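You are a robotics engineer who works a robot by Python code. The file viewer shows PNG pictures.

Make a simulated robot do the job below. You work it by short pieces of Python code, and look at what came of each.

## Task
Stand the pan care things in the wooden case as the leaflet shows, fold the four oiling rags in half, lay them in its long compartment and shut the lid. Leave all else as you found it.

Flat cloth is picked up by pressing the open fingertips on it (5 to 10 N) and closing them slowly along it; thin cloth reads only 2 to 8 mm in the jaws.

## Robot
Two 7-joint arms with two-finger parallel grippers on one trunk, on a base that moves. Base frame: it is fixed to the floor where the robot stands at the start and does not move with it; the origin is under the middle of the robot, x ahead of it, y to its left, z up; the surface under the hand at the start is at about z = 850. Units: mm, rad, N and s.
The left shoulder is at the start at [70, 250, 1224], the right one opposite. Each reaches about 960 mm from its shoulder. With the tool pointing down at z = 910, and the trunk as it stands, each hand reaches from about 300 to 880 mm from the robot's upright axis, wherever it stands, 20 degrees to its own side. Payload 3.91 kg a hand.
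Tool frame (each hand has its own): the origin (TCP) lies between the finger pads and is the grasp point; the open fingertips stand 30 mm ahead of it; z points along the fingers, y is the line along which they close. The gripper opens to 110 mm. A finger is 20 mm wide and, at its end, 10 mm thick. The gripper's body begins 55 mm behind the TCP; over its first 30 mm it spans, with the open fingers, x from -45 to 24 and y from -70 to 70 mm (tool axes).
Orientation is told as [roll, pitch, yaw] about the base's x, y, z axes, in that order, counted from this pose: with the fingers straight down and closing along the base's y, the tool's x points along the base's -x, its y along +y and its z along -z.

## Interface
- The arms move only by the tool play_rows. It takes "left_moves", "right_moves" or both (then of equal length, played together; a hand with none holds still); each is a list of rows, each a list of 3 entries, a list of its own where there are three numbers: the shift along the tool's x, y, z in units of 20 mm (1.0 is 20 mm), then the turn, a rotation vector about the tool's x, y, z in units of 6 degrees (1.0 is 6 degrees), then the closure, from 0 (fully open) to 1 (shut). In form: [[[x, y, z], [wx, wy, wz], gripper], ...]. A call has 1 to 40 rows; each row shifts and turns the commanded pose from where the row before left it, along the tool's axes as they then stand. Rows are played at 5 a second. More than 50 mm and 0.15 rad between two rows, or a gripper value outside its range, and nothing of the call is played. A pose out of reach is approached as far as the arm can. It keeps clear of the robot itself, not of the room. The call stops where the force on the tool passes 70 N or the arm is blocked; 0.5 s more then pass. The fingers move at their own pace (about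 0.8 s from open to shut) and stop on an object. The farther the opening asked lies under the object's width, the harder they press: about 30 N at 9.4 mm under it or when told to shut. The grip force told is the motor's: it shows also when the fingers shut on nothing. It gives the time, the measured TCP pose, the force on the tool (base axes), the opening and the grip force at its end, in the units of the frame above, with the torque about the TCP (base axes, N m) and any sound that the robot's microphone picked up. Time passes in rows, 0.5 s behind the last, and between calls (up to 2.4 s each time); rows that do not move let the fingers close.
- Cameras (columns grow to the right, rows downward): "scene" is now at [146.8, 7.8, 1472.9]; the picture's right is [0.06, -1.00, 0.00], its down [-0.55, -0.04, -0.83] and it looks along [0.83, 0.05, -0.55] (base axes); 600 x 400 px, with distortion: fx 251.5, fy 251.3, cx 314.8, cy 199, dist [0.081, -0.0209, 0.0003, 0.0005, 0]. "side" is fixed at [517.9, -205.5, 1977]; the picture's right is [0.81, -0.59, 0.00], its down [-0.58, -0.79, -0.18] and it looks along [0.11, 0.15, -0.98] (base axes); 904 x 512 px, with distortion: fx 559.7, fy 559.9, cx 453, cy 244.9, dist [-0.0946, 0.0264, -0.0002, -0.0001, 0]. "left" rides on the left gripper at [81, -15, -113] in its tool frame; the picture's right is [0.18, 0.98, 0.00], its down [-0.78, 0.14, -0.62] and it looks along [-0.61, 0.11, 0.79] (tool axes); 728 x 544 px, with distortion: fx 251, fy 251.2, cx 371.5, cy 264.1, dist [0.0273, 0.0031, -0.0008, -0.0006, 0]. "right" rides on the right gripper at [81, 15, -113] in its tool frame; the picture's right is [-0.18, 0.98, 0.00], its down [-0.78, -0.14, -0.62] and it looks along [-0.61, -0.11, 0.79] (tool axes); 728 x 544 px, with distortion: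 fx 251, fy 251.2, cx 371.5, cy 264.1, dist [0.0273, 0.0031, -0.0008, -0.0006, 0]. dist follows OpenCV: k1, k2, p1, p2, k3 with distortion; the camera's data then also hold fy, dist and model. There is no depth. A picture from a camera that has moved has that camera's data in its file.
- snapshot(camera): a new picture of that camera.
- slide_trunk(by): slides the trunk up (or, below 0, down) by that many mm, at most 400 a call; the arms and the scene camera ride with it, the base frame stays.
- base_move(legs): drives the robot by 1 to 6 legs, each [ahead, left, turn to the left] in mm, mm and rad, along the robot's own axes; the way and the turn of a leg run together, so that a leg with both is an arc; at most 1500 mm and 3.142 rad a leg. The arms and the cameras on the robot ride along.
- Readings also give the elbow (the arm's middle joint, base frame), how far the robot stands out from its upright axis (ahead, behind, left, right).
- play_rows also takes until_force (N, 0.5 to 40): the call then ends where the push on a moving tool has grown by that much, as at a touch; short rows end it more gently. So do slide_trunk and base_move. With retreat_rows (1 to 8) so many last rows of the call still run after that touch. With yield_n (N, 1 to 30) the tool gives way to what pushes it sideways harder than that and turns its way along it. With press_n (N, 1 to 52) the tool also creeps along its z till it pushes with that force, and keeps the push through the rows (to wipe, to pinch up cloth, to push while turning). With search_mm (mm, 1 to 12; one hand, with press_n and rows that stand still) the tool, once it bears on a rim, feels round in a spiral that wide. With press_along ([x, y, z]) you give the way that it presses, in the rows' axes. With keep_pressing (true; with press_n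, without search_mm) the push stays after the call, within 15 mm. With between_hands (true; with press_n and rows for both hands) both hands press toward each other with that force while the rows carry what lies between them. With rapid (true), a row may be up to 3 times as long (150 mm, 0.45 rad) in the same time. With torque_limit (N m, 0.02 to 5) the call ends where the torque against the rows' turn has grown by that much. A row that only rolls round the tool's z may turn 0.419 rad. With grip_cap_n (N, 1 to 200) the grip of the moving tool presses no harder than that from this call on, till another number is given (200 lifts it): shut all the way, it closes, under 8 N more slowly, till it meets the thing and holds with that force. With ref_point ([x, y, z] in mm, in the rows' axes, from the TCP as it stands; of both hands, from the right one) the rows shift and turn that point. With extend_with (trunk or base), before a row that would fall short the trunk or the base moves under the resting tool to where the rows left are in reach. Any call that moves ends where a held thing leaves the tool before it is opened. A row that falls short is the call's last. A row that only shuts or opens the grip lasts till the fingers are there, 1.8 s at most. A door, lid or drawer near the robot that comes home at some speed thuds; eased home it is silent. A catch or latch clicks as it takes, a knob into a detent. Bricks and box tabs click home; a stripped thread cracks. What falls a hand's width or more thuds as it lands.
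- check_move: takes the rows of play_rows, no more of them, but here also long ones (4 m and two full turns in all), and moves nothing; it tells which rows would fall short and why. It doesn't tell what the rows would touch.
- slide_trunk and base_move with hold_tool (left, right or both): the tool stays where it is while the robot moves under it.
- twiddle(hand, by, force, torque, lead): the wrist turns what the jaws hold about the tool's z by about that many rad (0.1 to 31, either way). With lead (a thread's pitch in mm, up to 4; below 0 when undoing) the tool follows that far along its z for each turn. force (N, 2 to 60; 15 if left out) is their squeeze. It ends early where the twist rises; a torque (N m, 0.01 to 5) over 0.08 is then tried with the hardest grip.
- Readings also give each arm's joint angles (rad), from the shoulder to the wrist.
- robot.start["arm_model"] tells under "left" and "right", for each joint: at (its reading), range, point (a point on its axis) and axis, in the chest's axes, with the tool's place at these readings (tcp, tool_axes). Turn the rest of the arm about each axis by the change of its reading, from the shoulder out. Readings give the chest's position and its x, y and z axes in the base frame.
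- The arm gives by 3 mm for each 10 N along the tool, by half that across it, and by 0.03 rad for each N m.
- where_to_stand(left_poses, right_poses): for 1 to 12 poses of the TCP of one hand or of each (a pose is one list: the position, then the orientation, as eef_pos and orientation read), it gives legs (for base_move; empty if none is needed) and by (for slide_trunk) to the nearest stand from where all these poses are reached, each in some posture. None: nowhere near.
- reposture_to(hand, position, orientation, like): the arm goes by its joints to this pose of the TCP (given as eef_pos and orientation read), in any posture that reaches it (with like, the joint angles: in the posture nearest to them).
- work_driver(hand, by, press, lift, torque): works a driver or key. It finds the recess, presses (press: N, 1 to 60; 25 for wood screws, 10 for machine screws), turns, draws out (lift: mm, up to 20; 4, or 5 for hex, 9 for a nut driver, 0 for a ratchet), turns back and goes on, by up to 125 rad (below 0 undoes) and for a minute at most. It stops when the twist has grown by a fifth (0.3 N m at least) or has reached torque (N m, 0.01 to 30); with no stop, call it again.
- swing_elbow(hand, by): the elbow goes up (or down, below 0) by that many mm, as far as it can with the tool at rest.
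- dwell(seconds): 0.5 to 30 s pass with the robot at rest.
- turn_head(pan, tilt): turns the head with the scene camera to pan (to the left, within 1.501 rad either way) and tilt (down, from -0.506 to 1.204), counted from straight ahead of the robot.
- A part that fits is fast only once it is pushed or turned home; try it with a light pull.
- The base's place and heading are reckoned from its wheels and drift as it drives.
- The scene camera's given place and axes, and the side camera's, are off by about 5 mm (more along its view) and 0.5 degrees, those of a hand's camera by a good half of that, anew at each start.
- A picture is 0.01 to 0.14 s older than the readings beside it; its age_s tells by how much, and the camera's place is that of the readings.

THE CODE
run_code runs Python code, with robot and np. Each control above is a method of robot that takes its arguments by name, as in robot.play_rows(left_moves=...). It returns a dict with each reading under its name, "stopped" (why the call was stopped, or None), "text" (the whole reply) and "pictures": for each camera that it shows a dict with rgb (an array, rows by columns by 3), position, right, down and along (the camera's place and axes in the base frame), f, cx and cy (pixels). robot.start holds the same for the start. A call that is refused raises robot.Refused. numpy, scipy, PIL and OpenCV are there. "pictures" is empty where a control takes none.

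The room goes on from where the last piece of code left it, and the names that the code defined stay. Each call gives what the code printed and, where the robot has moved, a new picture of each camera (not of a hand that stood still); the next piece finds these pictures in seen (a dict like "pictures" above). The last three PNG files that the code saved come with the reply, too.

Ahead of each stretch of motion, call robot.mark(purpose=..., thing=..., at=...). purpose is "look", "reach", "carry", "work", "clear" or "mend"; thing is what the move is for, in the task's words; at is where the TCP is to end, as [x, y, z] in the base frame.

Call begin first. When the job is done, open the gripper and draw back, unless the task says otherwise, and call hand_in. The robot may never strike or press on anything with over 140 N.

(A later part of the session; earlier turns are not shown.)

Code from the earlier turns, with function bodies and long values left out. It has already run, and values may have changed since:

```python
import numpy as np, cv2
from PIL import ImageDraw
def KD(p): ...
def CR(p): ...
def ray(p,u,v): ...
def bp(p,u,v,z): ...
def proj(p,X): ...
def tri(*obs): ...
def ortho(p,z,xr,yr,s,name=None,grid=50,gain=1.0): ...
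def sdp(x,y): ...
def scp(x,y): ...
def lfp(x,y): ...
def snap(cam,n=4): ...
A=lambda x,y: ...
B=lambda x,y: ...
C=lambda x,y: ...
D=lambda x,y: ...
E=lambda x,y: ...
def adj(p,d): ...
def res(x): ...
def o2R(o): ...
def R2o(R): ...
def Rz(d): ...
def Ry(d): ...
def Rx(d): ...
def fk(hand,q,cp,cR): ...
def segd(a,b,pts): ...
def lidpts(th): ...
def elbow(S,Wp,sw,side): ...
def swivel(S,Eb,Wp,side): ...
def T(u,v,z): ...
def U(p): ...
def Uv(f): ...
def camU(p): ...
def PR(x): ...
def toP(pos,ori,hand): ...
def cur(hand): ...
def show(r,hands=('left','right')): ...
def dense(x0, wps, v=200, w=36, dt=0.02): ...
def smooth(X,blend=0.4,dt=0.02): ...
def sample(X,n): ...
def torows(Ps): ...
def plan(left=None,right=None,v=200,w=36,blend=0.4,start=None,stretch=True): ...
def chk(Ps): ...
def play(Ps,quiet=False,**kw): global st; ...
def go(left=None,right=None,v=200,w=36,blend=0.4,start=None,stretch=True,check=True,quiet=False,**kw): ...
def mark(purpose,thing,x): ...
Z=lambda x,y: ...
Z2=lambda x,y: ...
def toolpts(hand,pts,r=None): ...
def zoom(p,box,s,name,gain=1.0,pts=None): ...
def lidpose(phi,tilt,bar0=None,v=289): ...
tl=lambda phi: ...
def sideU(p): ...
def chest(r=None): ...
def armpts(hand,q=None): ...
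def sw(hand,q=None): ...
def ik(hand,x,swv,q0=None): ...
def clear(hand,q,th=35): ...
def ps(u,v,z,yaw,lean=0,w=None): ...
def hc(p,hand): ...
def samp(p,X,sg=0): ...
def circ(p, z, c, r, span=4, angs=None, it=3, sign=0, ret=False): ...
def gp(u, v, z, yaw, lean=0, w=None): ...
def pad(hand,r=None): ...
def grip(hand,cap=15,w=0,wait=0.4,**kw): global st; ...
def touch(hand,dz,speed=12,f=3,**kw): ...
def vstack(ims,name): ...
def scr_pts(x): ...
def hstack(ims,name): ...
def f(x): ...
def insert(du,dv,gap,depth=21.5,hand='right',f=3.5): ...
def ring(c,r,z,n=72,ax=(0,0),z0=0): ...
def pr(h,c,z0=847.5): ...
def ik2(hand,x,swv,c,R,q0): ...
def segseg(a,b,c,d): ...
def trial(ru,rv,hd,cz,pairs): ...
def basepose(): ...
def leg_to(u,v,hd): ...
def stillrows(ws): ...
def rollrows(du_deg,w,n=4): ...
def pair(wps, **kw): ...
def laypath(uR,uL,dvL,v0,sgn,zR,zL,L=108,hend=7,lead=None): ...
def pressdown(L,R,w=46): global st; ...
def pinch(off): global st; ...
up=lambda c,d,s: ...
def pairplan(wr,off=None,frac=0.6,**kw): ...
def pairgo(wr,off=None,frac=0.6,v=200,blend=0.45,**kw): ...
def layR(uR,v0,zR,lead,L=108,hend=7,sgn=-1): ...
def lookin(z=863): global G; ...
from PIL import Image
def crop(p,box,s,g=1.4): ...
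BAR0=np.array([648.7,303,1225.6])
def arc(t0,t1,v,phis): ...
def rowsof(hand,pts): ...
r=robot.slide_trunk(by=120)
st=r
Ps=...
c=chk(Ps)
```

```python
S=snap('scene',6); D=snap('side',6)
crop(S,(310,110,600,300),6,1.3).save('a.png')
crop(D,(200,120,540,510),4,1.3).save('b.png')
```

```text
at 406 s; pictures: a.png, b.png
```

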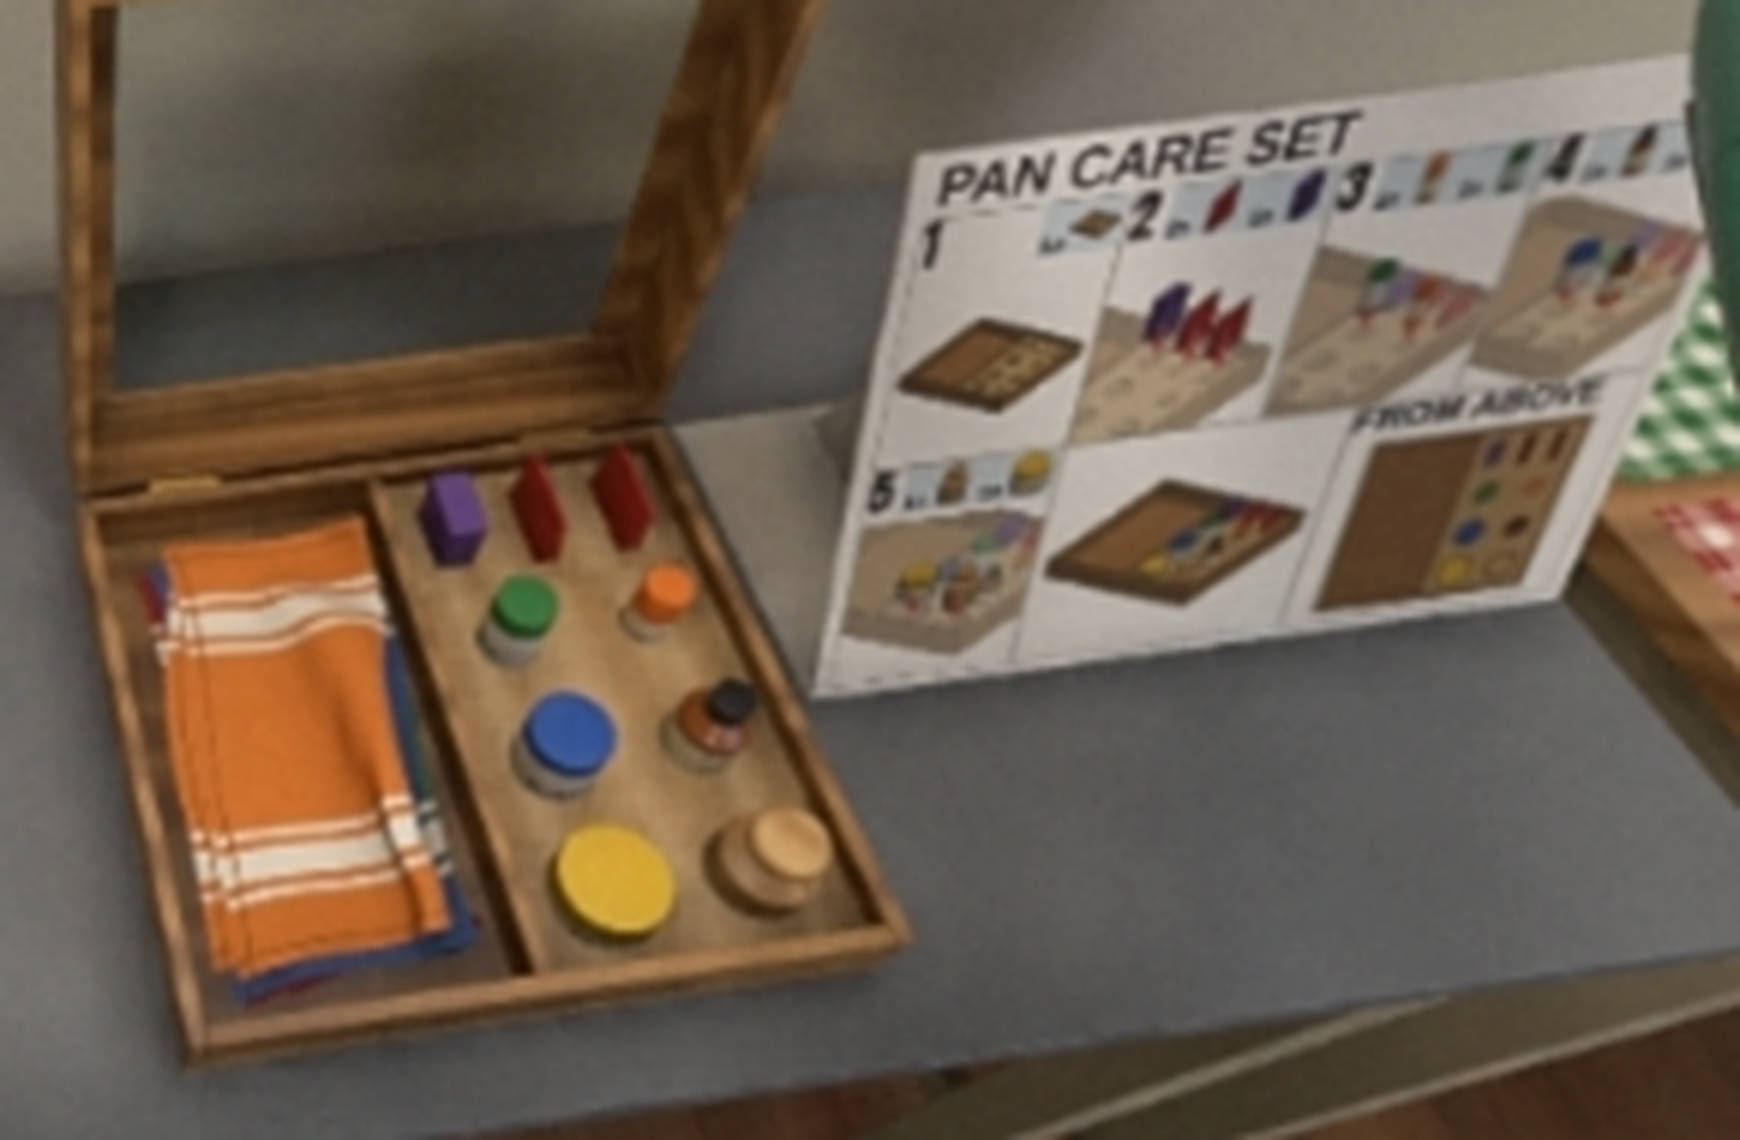

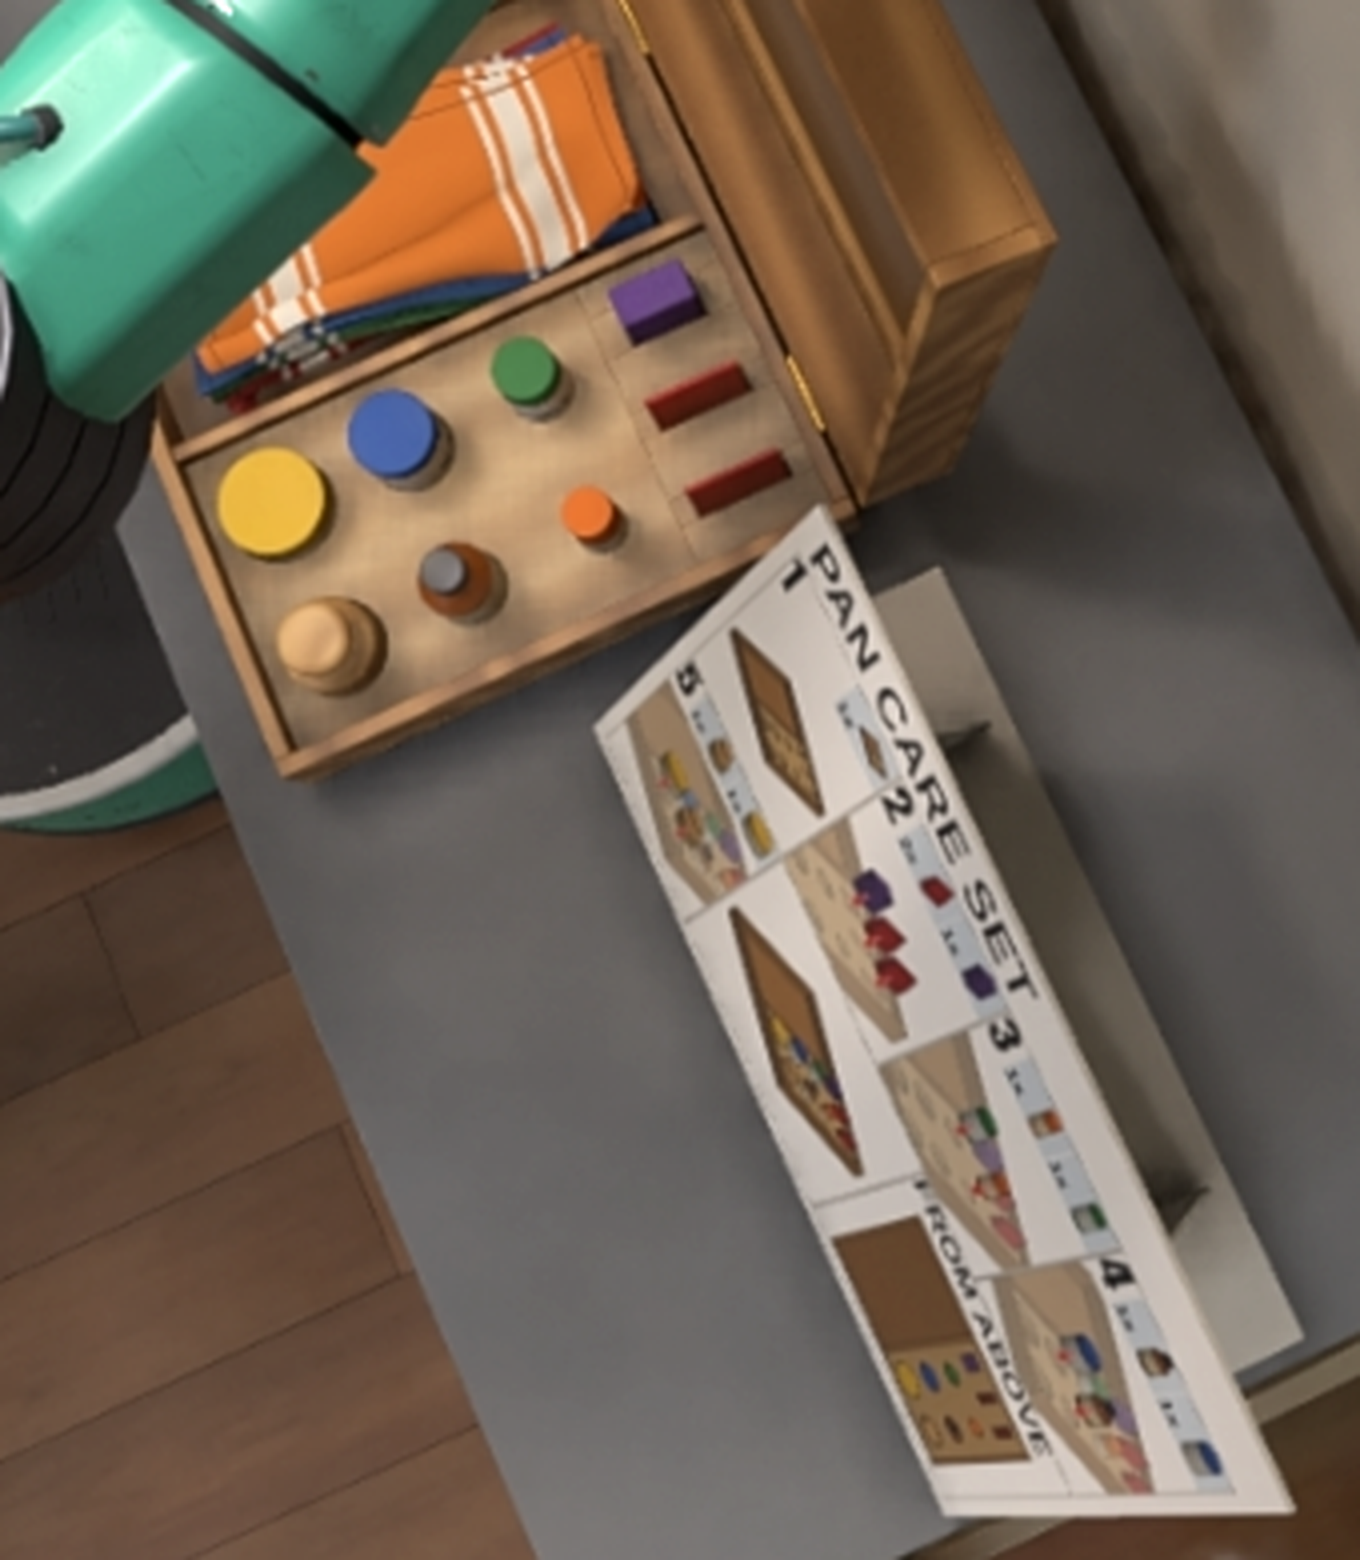

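```python
HING=np.array([564.5,899.5]); BAR0=np.array([648.7,309,1227.0])
def lp(phi,w=0):
    x=lidpose(phi,10-25*min(phi,100)/100); x[1]=309-(651-x[0])*9/425; x[5]=-88.8; x[6]=w; return x
go(right=[(lp(0,45),80),lp(0,0),0.3],blend=0.2)
mark('work','lid of the wooden case',lp(100))
wps=[(lp(p),s) for p,s in zip([3,8,15,22,30,38,46,54,62,70,78,84,89,93],[60,110,150,160,160,160,160,160,160,150,130,110,80,50])]
Ps=plan(right=wps,blend=0.3); c=chk(Ps); print(c,len(Ps['right']))
if c.startswith('every row') and 3<st['right_opening' if 'right_opening' in st else [k for k in st if k.startswith('right') and ('open' in k or 'width' in k)][0]]<12:
    play(Ps)
```

```text
right [ 651.5  308.9 1240.6    0.2    9.9  -88.8] F [1.  0.5 0.4] Tq [-0.06 -0.05  0.08] w 7.8 g 17.7 elb [ 348.  138. 1424.] q [ 1.61  0.39 -1.59  1.06 -1.45  1.73 -1.05]
  > left_mean force: [-0.89, -0.32, 0.59]
  > right_mean force: [1.06, 0.12, 0.6]
  > right joints allow a turn about the tool's z of: [4.014, -1.92]
every row is in reach 26
right [229.7 302.9 981.1  -0.  -13.2 -88.4] F [ 5.   5.9 -1.9] Tq [-0.1  -0.11  0.25] w 7.8 g 17.8 elb [ 117.  -40. 1293.] q [ 1.01  1.07 -1.96  2.43 -2.7   1.24 -0.1 ]
  > right joints allow a turn about the tool's z of: [4.014, -3.316]
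at 413 s; pictures: scene, right, side
```

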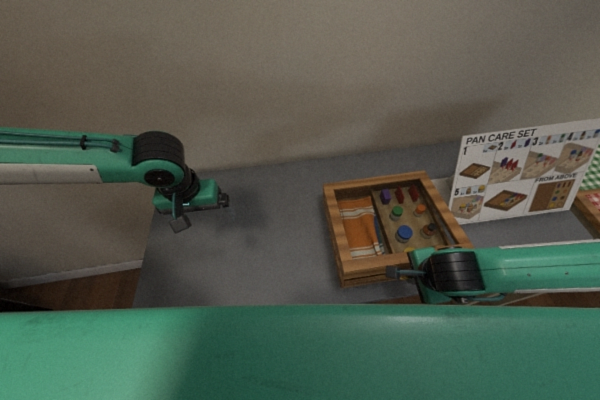

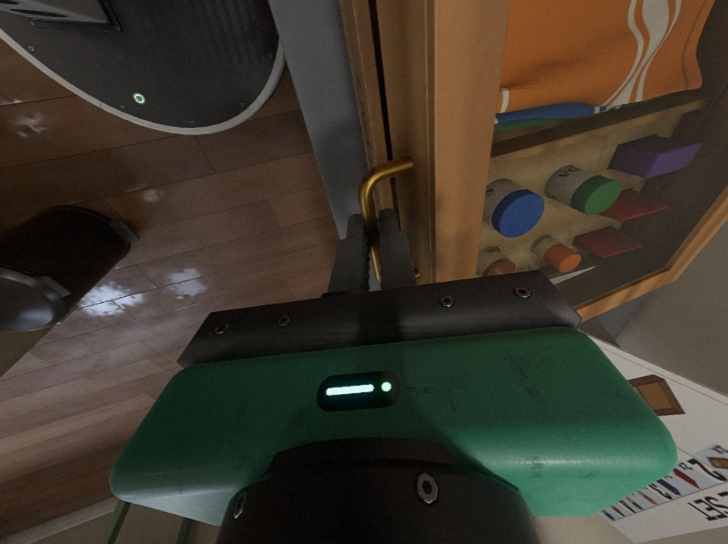

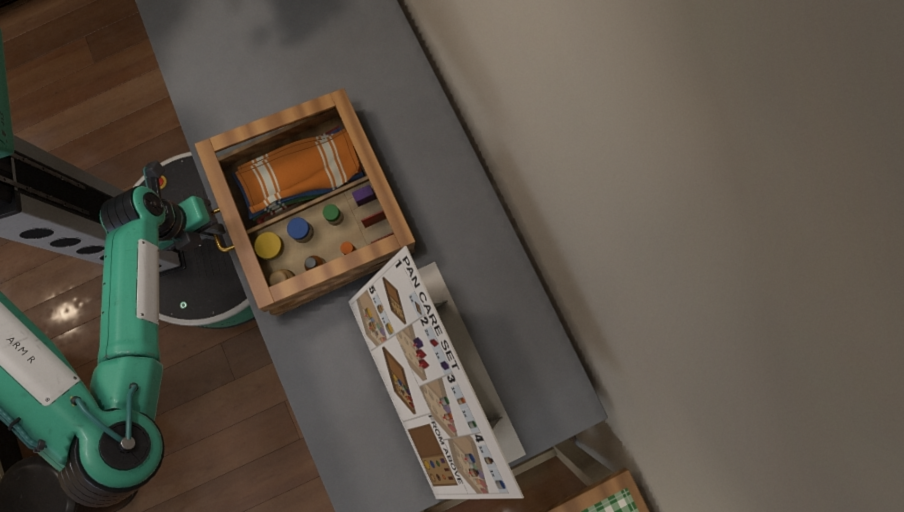

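```python
def lq(phi):
    x=lp(phi); x[0]+=1.5; x[1]=303.5; x[4]=-13.5; return x
Ps=plan(right=[(lq(96),25),(lq(99),25),(lq(101.3),12)],blend=0.15); c=chk(Ps); print(c,lq(100))
if c.startswith('every row'):
    r=play(Ps,until_force=10); print(r['stopped']); print(r['text'][:700])
    crop(snap('right',3),(280,0,520,300),4,1.4).save('a.png')
```

```text
every row is in reach [np.float64(225.23081769751104), 303.5, np.float64(939.0739961857553), 0, -13.5, -88.8, 0]
STOPPED: stopped in row 13 (right hand): the force on the tool changed by as much as was asked; the commanded pose now lies on the row's line, as far along as the tool got
right [223.9 303.  939.6   0.2 -13.7 -88.6] F [3.9 0.6 1.2] Tq [-0.03 -0.09  0.36] w 7.8 g 17.8 elb [ 121.  -32. 1273.] q [ 0.95  1.04 -1.99  2.34 -2.79  1.18 -0.06]
  > right joints allow a turn about the tool's z of: [3.84, -3.316]
  > stopped in row 13 (right hand): the force on the tool changed by as much as was asked; the commanded pose now lies on the row's line, as far along as the tool got
stopped in row 13 (right hand): the force on the tool changed by as much as was asked; the commanded pose now lies on the row's line, as far along as the tool got
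t: 416.3
left_eef_pos: [539.5, 699.2, 1110.4]
left_orientation: [-0.005, 0.0, -0.19]
left_force: [-0.5, -0.6, 0.4]
left_ft_torque: [0.07, -0.06, 0.0]
left_width: 107.7
left_grasp_force: 0.1
left_joint angles: [1.733, 1.028, -2.108, 2.292, 1.363, -1.211, 1.407]
left_elbow: [525.0, 1046.9, 1433.9]
right_eef_pos: [277.1, 263.5, 939.6]
right_orientation: [0.239, -0.003, -1.732]
right_force: [3.9, -0.1, 1.2]
right_ft_torque: [-0.05, -0.08, 0.36]
right_width: 7.8
right_grasp_force: 17.8
right_joint angles: [0.946, 1.037, -1.993, 2.344, -2.793, 1.182, -0.058]
right_elbow: [114.0, -47.2, 1273.1]
right joints allow a turn about the tool's z of: [3.84, -3.316]
trunk travel left (down, up): [-843.0, 97
at 416 s; pictures: scene, right, side, a.png
```

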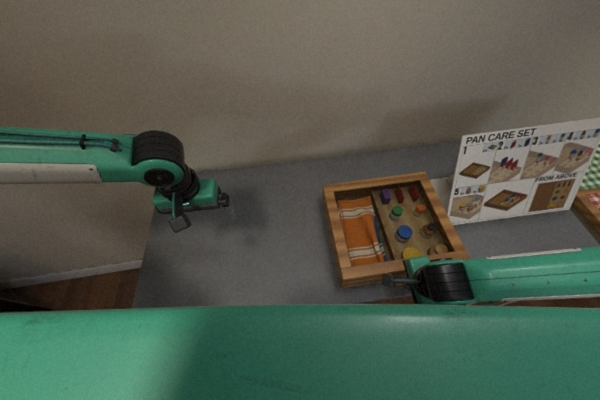

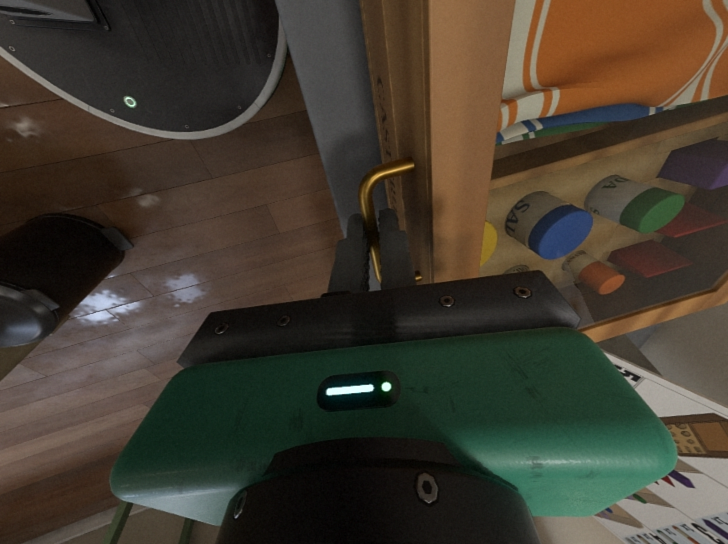

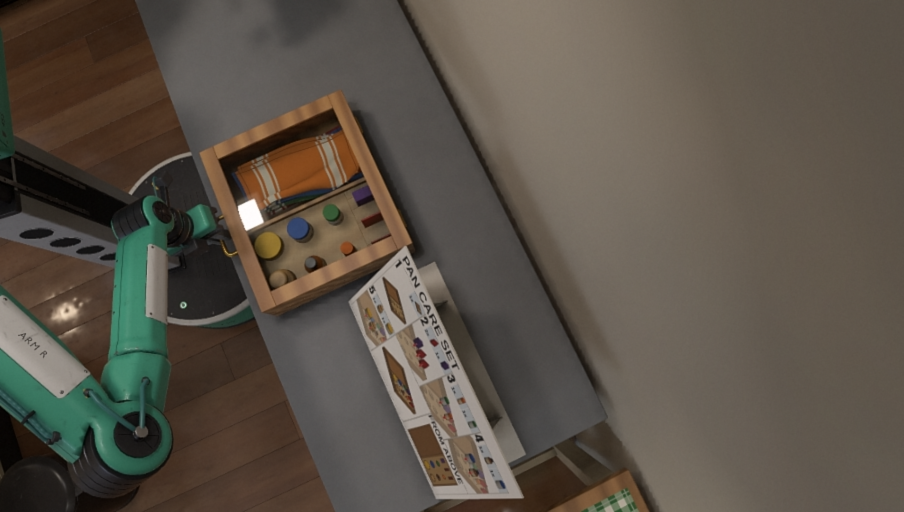

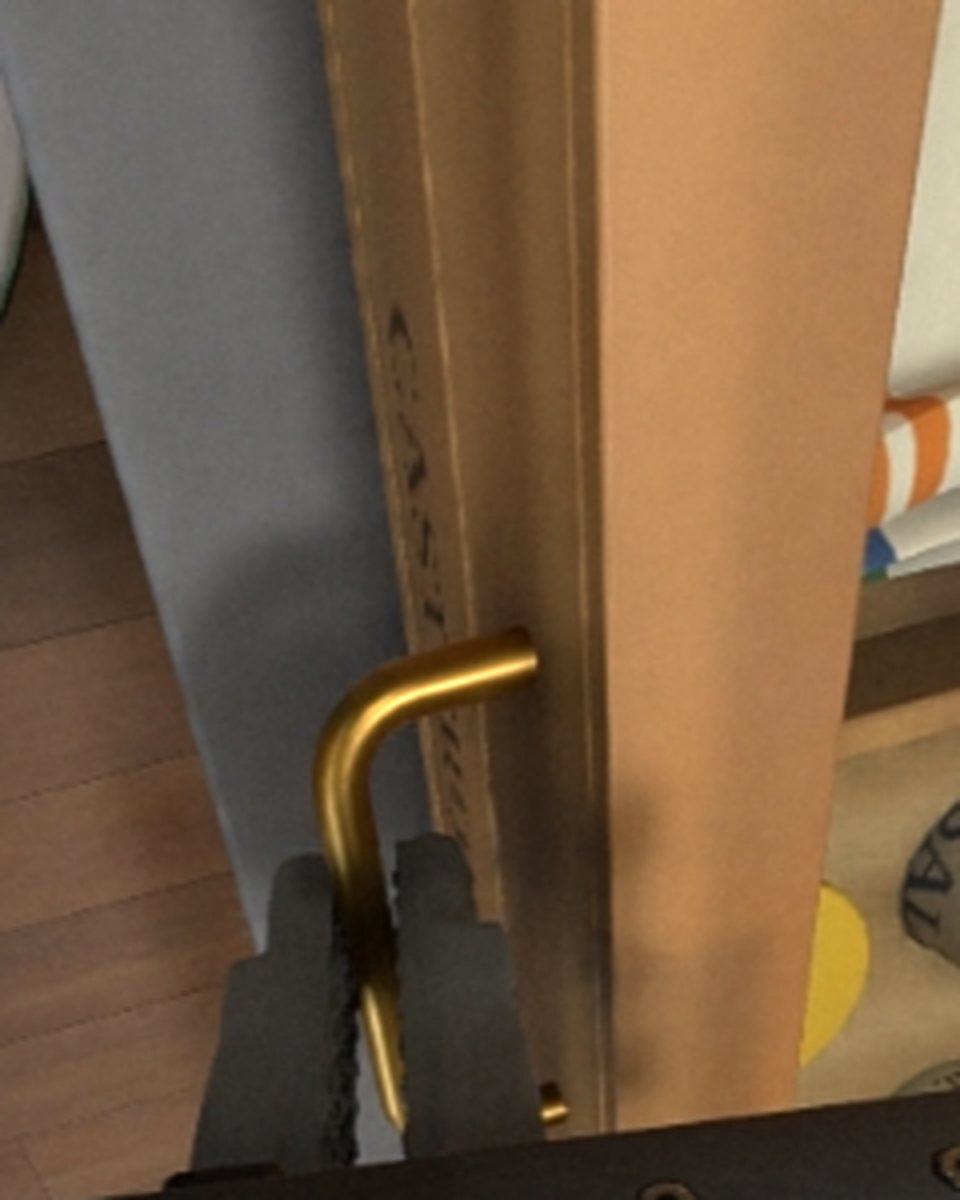

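```python
print(st['text'][680:]); print([k for k in st])
P=snap('right',6); Pc=hc(P,'right')
def facade(p,u,vr,zr,s):
    V,Z=np.meshgrid(np.arange(vr[1],vr[0],-1/s),np.arange(zr[1],zr[0],-1/s))
    uv=proj(p,np.stack([u+(V.ravel()-300)*-0.022,V.ravel(),Z.ravel()],1)).astype(np.float32)
    im=cv2.remap(p['rgb'],uv[:,0].reshape(V.shape),uv[:,1].reshape(V.shape),cv2.INTER_CUBIC)
    im=Image.fromarray(np.clip(im*2.0,0,255).astype(np.uint8)); d=ImageDraw.Draw(im)
    for z in range(zr[0],zr[1],10): d.line([(0,(zr[1]-z)*s),(25,(zr[1]-z)*s)],fill='cyan'); d.text((28,(zr[1]-z)*s-5),str(z),fill='yellow')
    return im
facade(Pc,254,(270,440),(840,960),6).save('a.png')
crop(snap('side',6),(190,200,430,330),6,1.5).save('b.png')
```

```text
wn, up): [-843.0, 97.0]
robot x, y, heading: [69.0, 587.9, -0.32]
stands out: [460.0, 290.0, 660.0, 660.0]
chest position: [70.6, 583.3, 1407.8]
chest axes: [[0.9494, -0.3141, -0.0031], [0.3141, 0.9494, -0.0003], [0.003, -0.0007, 1.0]]
head pan, tilt: [0.0, 1.0]
stopped in row 13 (right hand): the force on the tool changed by as much as was asked; the commanded pose now lies on the row's line, as far along as the tool got
['stopped', 'text', 't', 'left_eef_pos', 'left_orientation', 'left_force', 'left_ft_torque', 'left_width', 'left_grasp_force', 'left_joint angles', 'left_elbow', 'right_eef_pos', 'right_orientation', 'right_force', 'right_ft_torque', 'right_width', 'right_grasp_force', 'right_joint angles', 'right_elbow', "right joints allow a turn about the tool's z of", 'trunk travel left (down, up)', 'robot x, y, heading', 'stands out', 'chest position', 'chest axes', 'head pan, tilt', 'stopped in row 13 (right hand)', 'pictures']
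at 416 s; pictures: a.png, b.png
```

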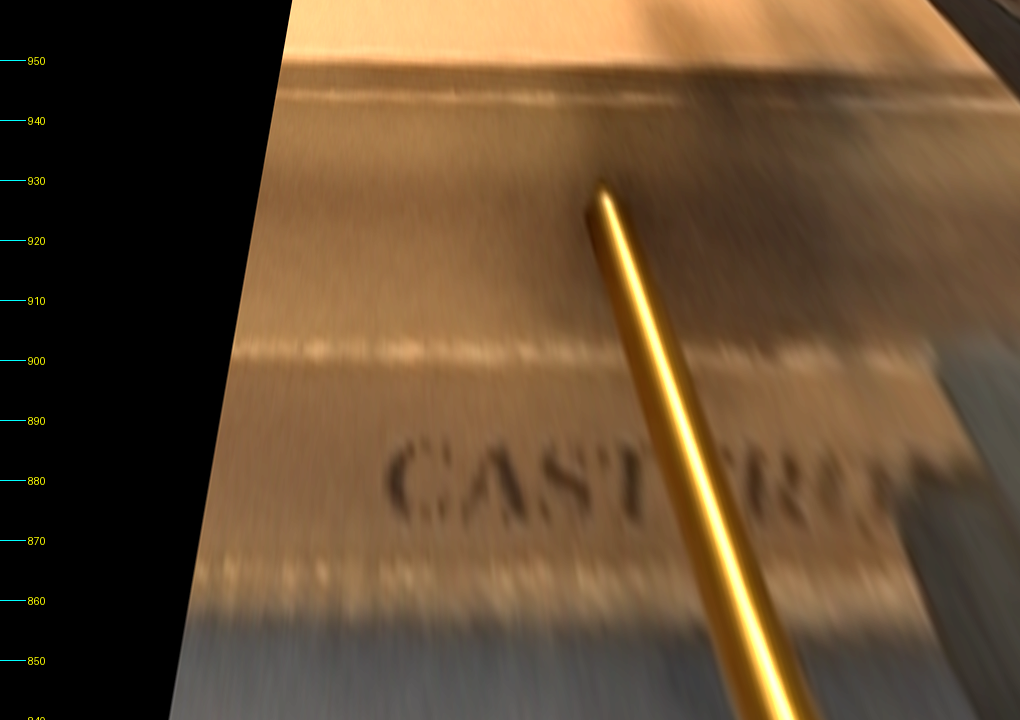

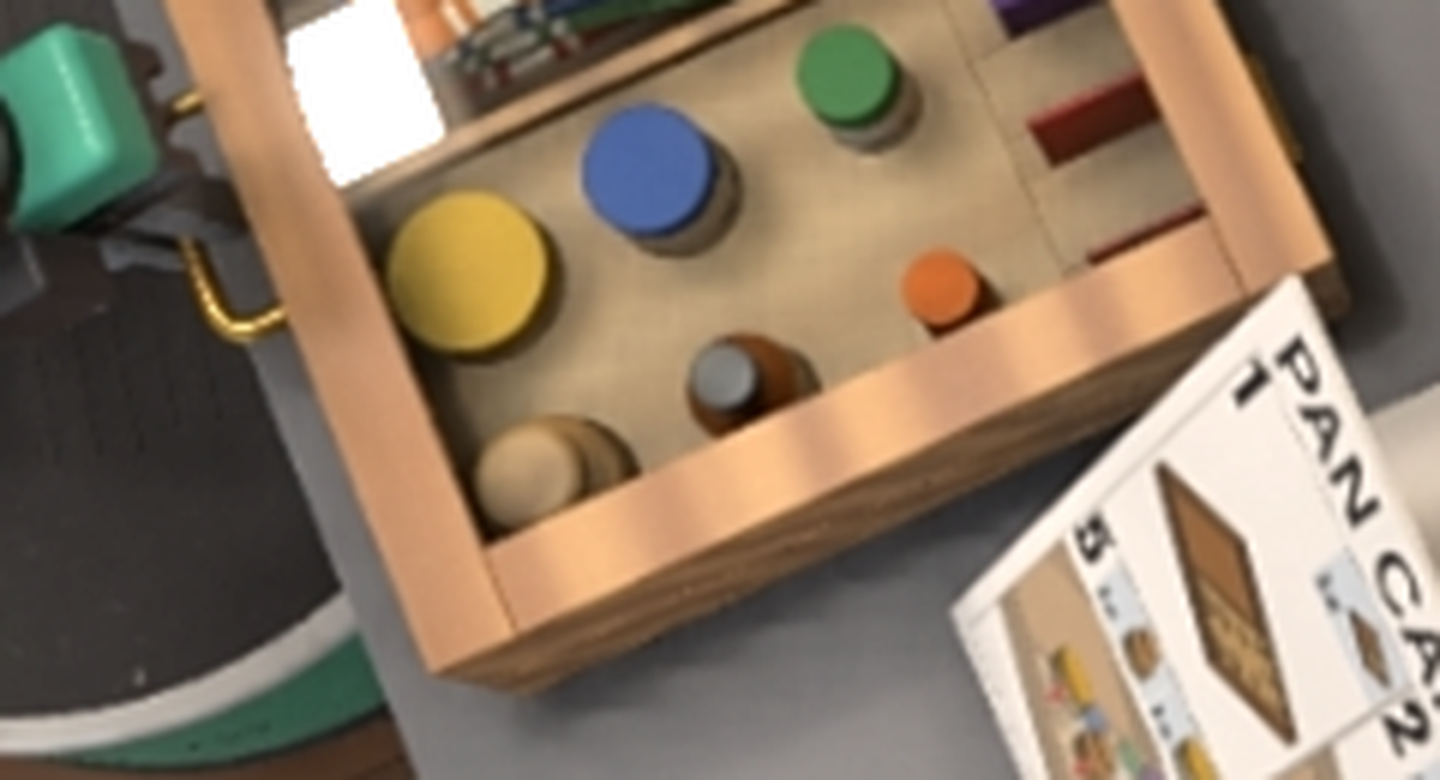

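```python
cr=cur('right'); print(cr)
mark('clear','lid of the wooden case',[310,150,1100])
Ps=plan(right=[[cr[0]+1,None,None,None,None,None,18],0.35,([216,303,978,0,-11,-88.6,18],70),([240,275,1015,0,-3,-86,40],130),([310,150,1100,0,0,-70,110],180)],blend=0.3)
c=chk(Ps); print(c)
if c.startswith('every row'):
    play(Ps)
    S=snap('scene',6); D=snap('side',6)
    crop(S,(300,130,520,310),7,1.3).save('a.png')
    crop(D,(170,70,450,340),5,1.3).save('b.png')
```

```text
[223.875 302.994 939.6     0.158 -13.694 -88.611   0.   ]
every row is in reach
right [ 309.4  148.  1099.3    0.1    0.2  -70.9] F [-0.4 -0.1 -0.1] Tq [ 0.01 -0.05  0.01] w 110.0 g 0.0 elb [  30.  -76. 1392.] q [ 1.44  1.39 -1.8   2.23 -1.81  1.31 -1.17]
  > right joints allow a turn about the tool's z of: [4.189, -1.745]
at 421 s; pictures: scene, right, side, a.png, b.png
```

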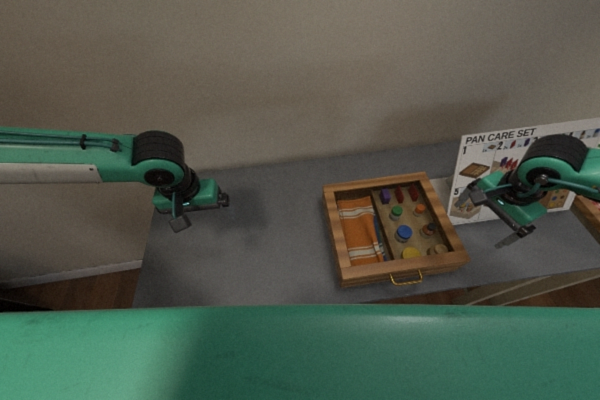

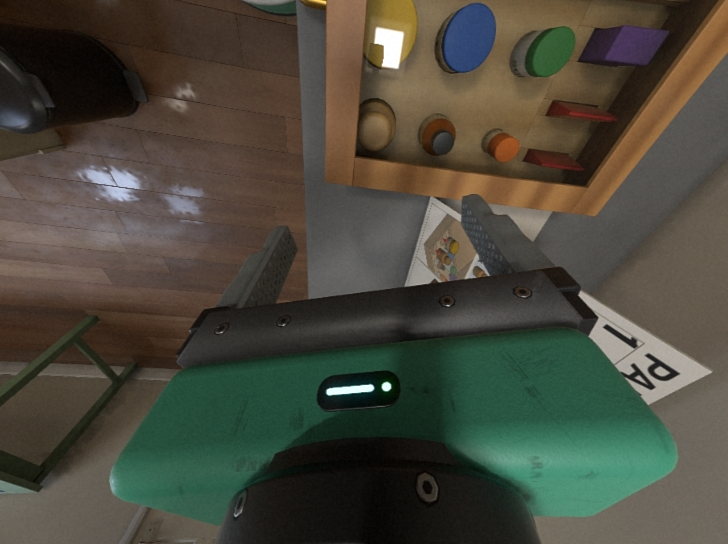

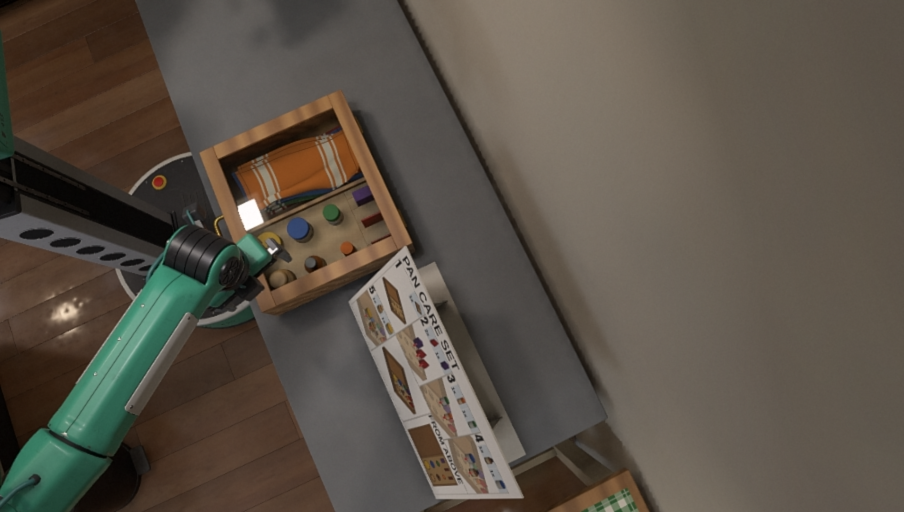

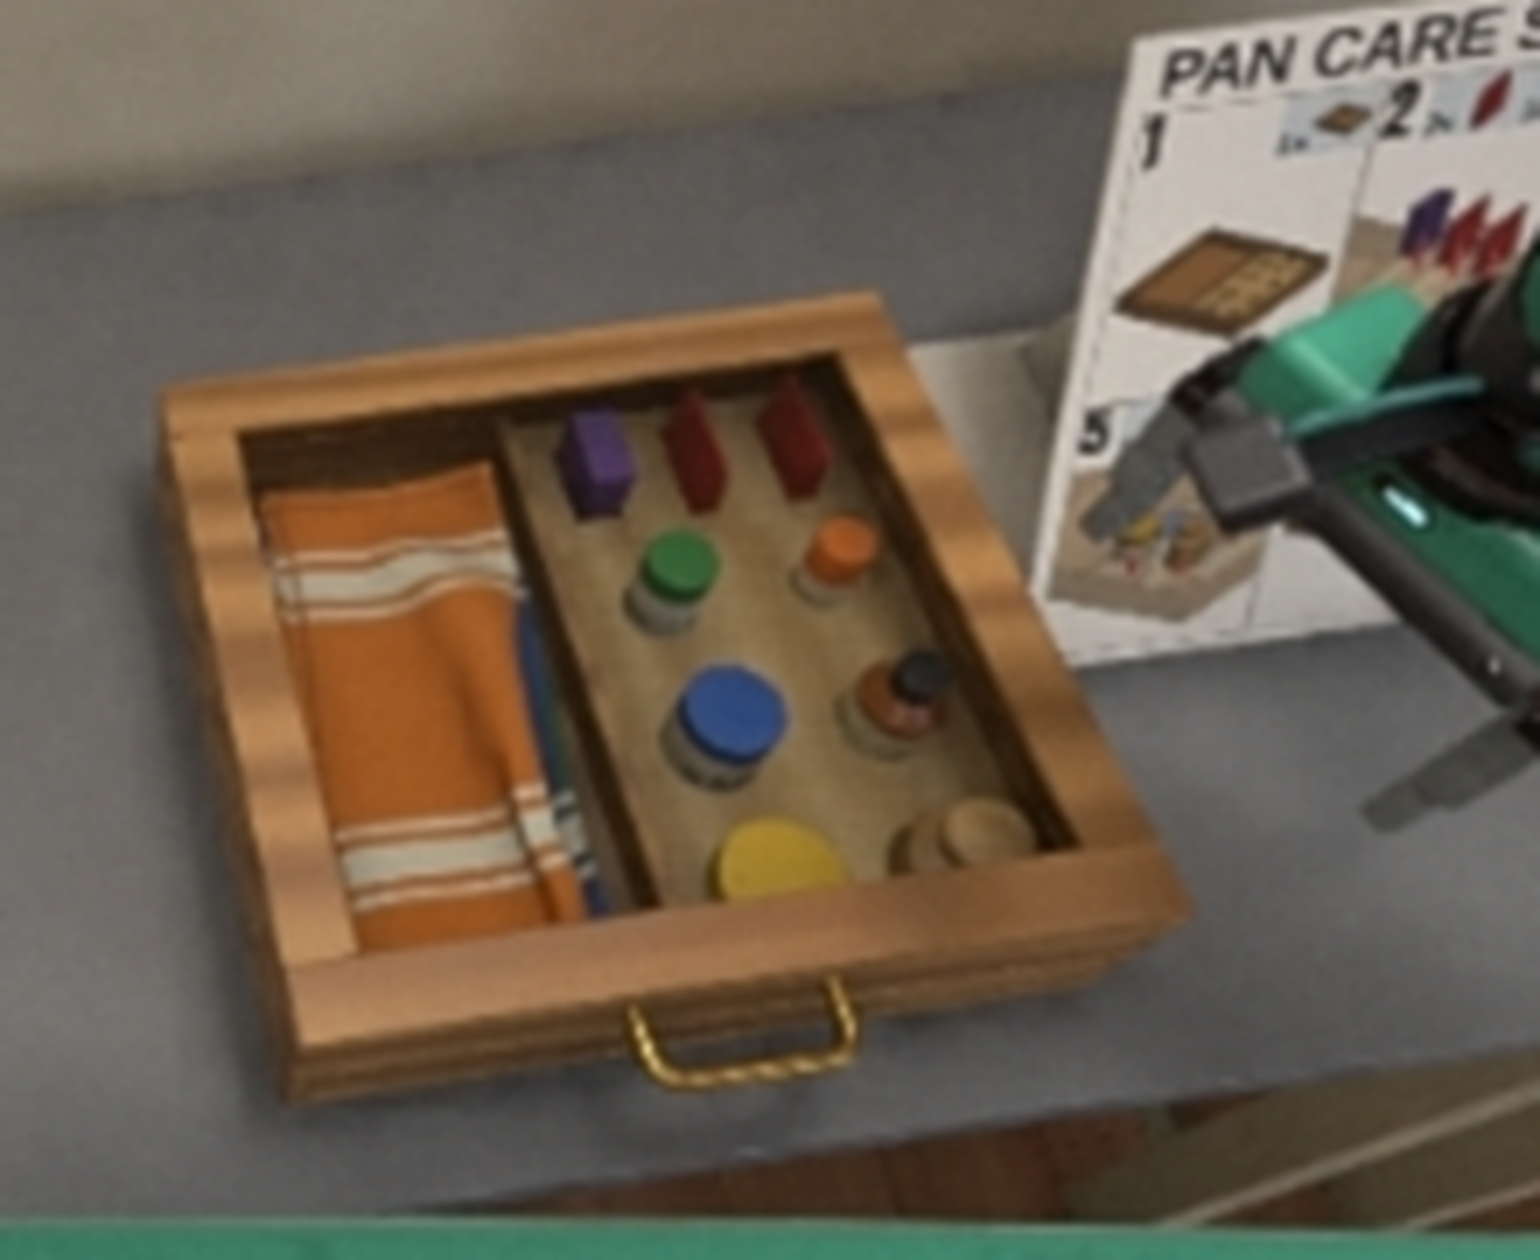

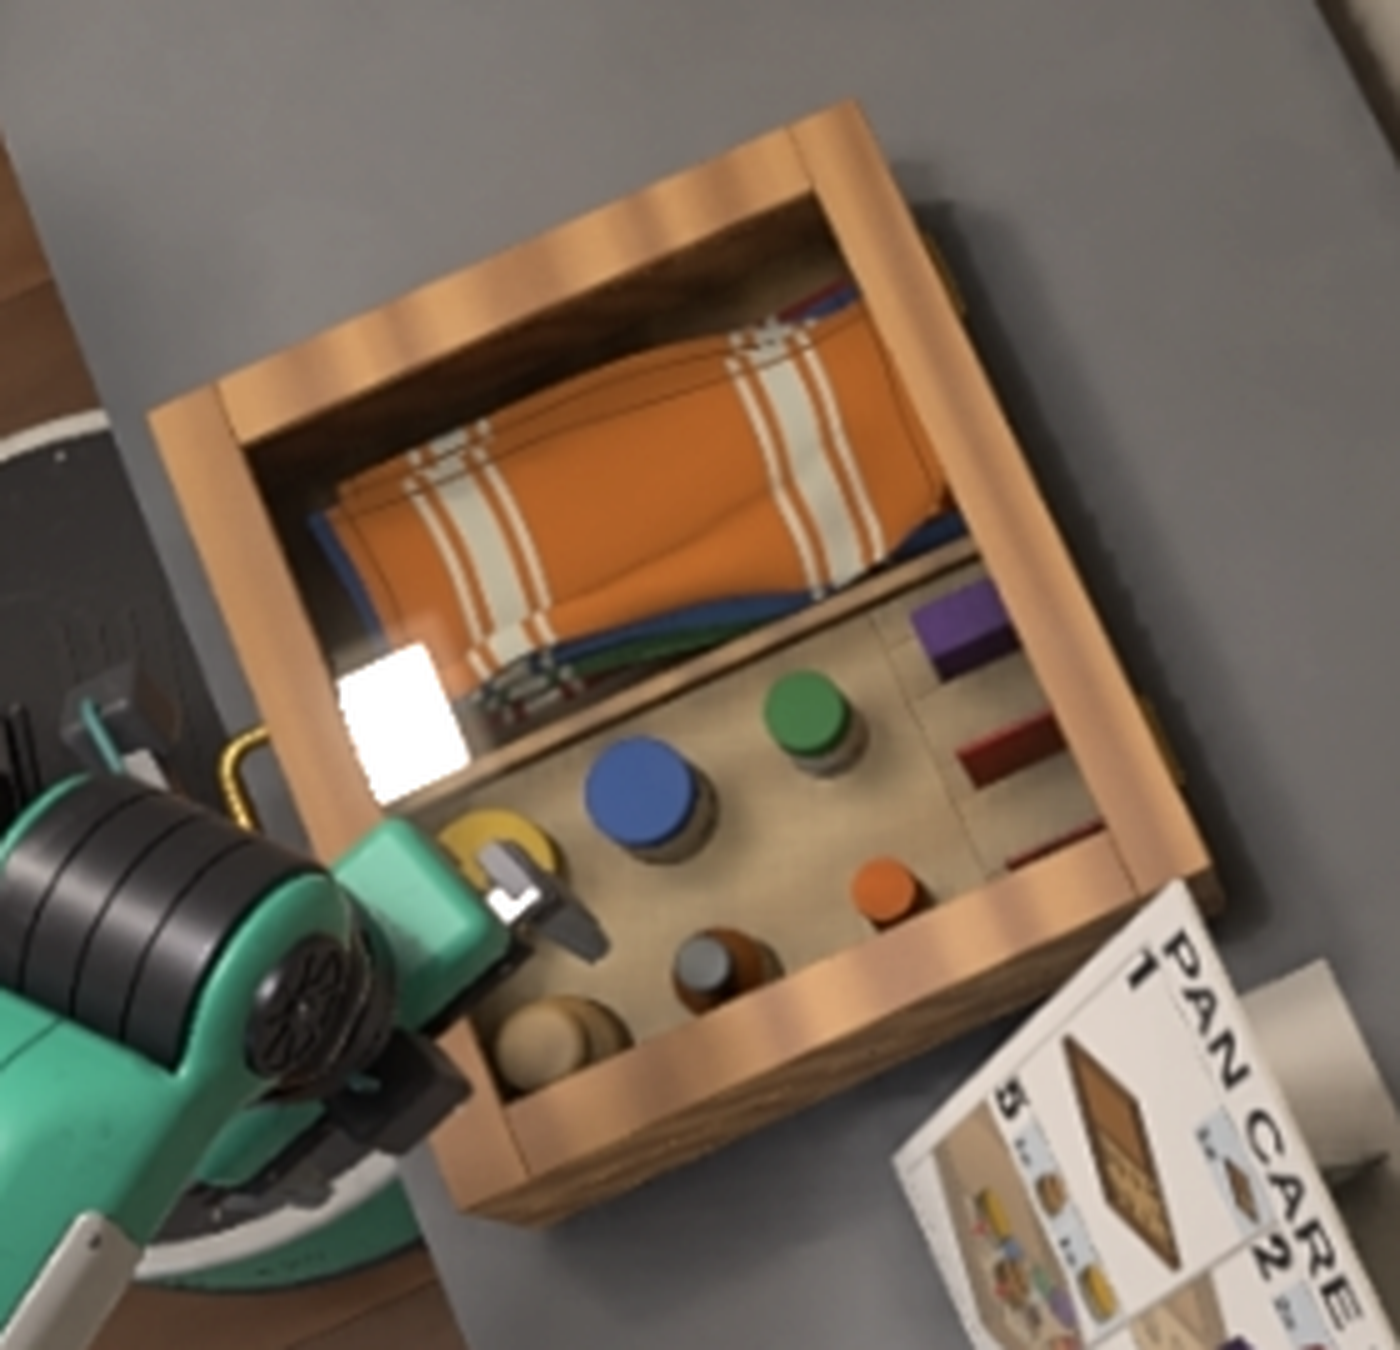

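Request:
hand_in()

```text
Handed in.
```

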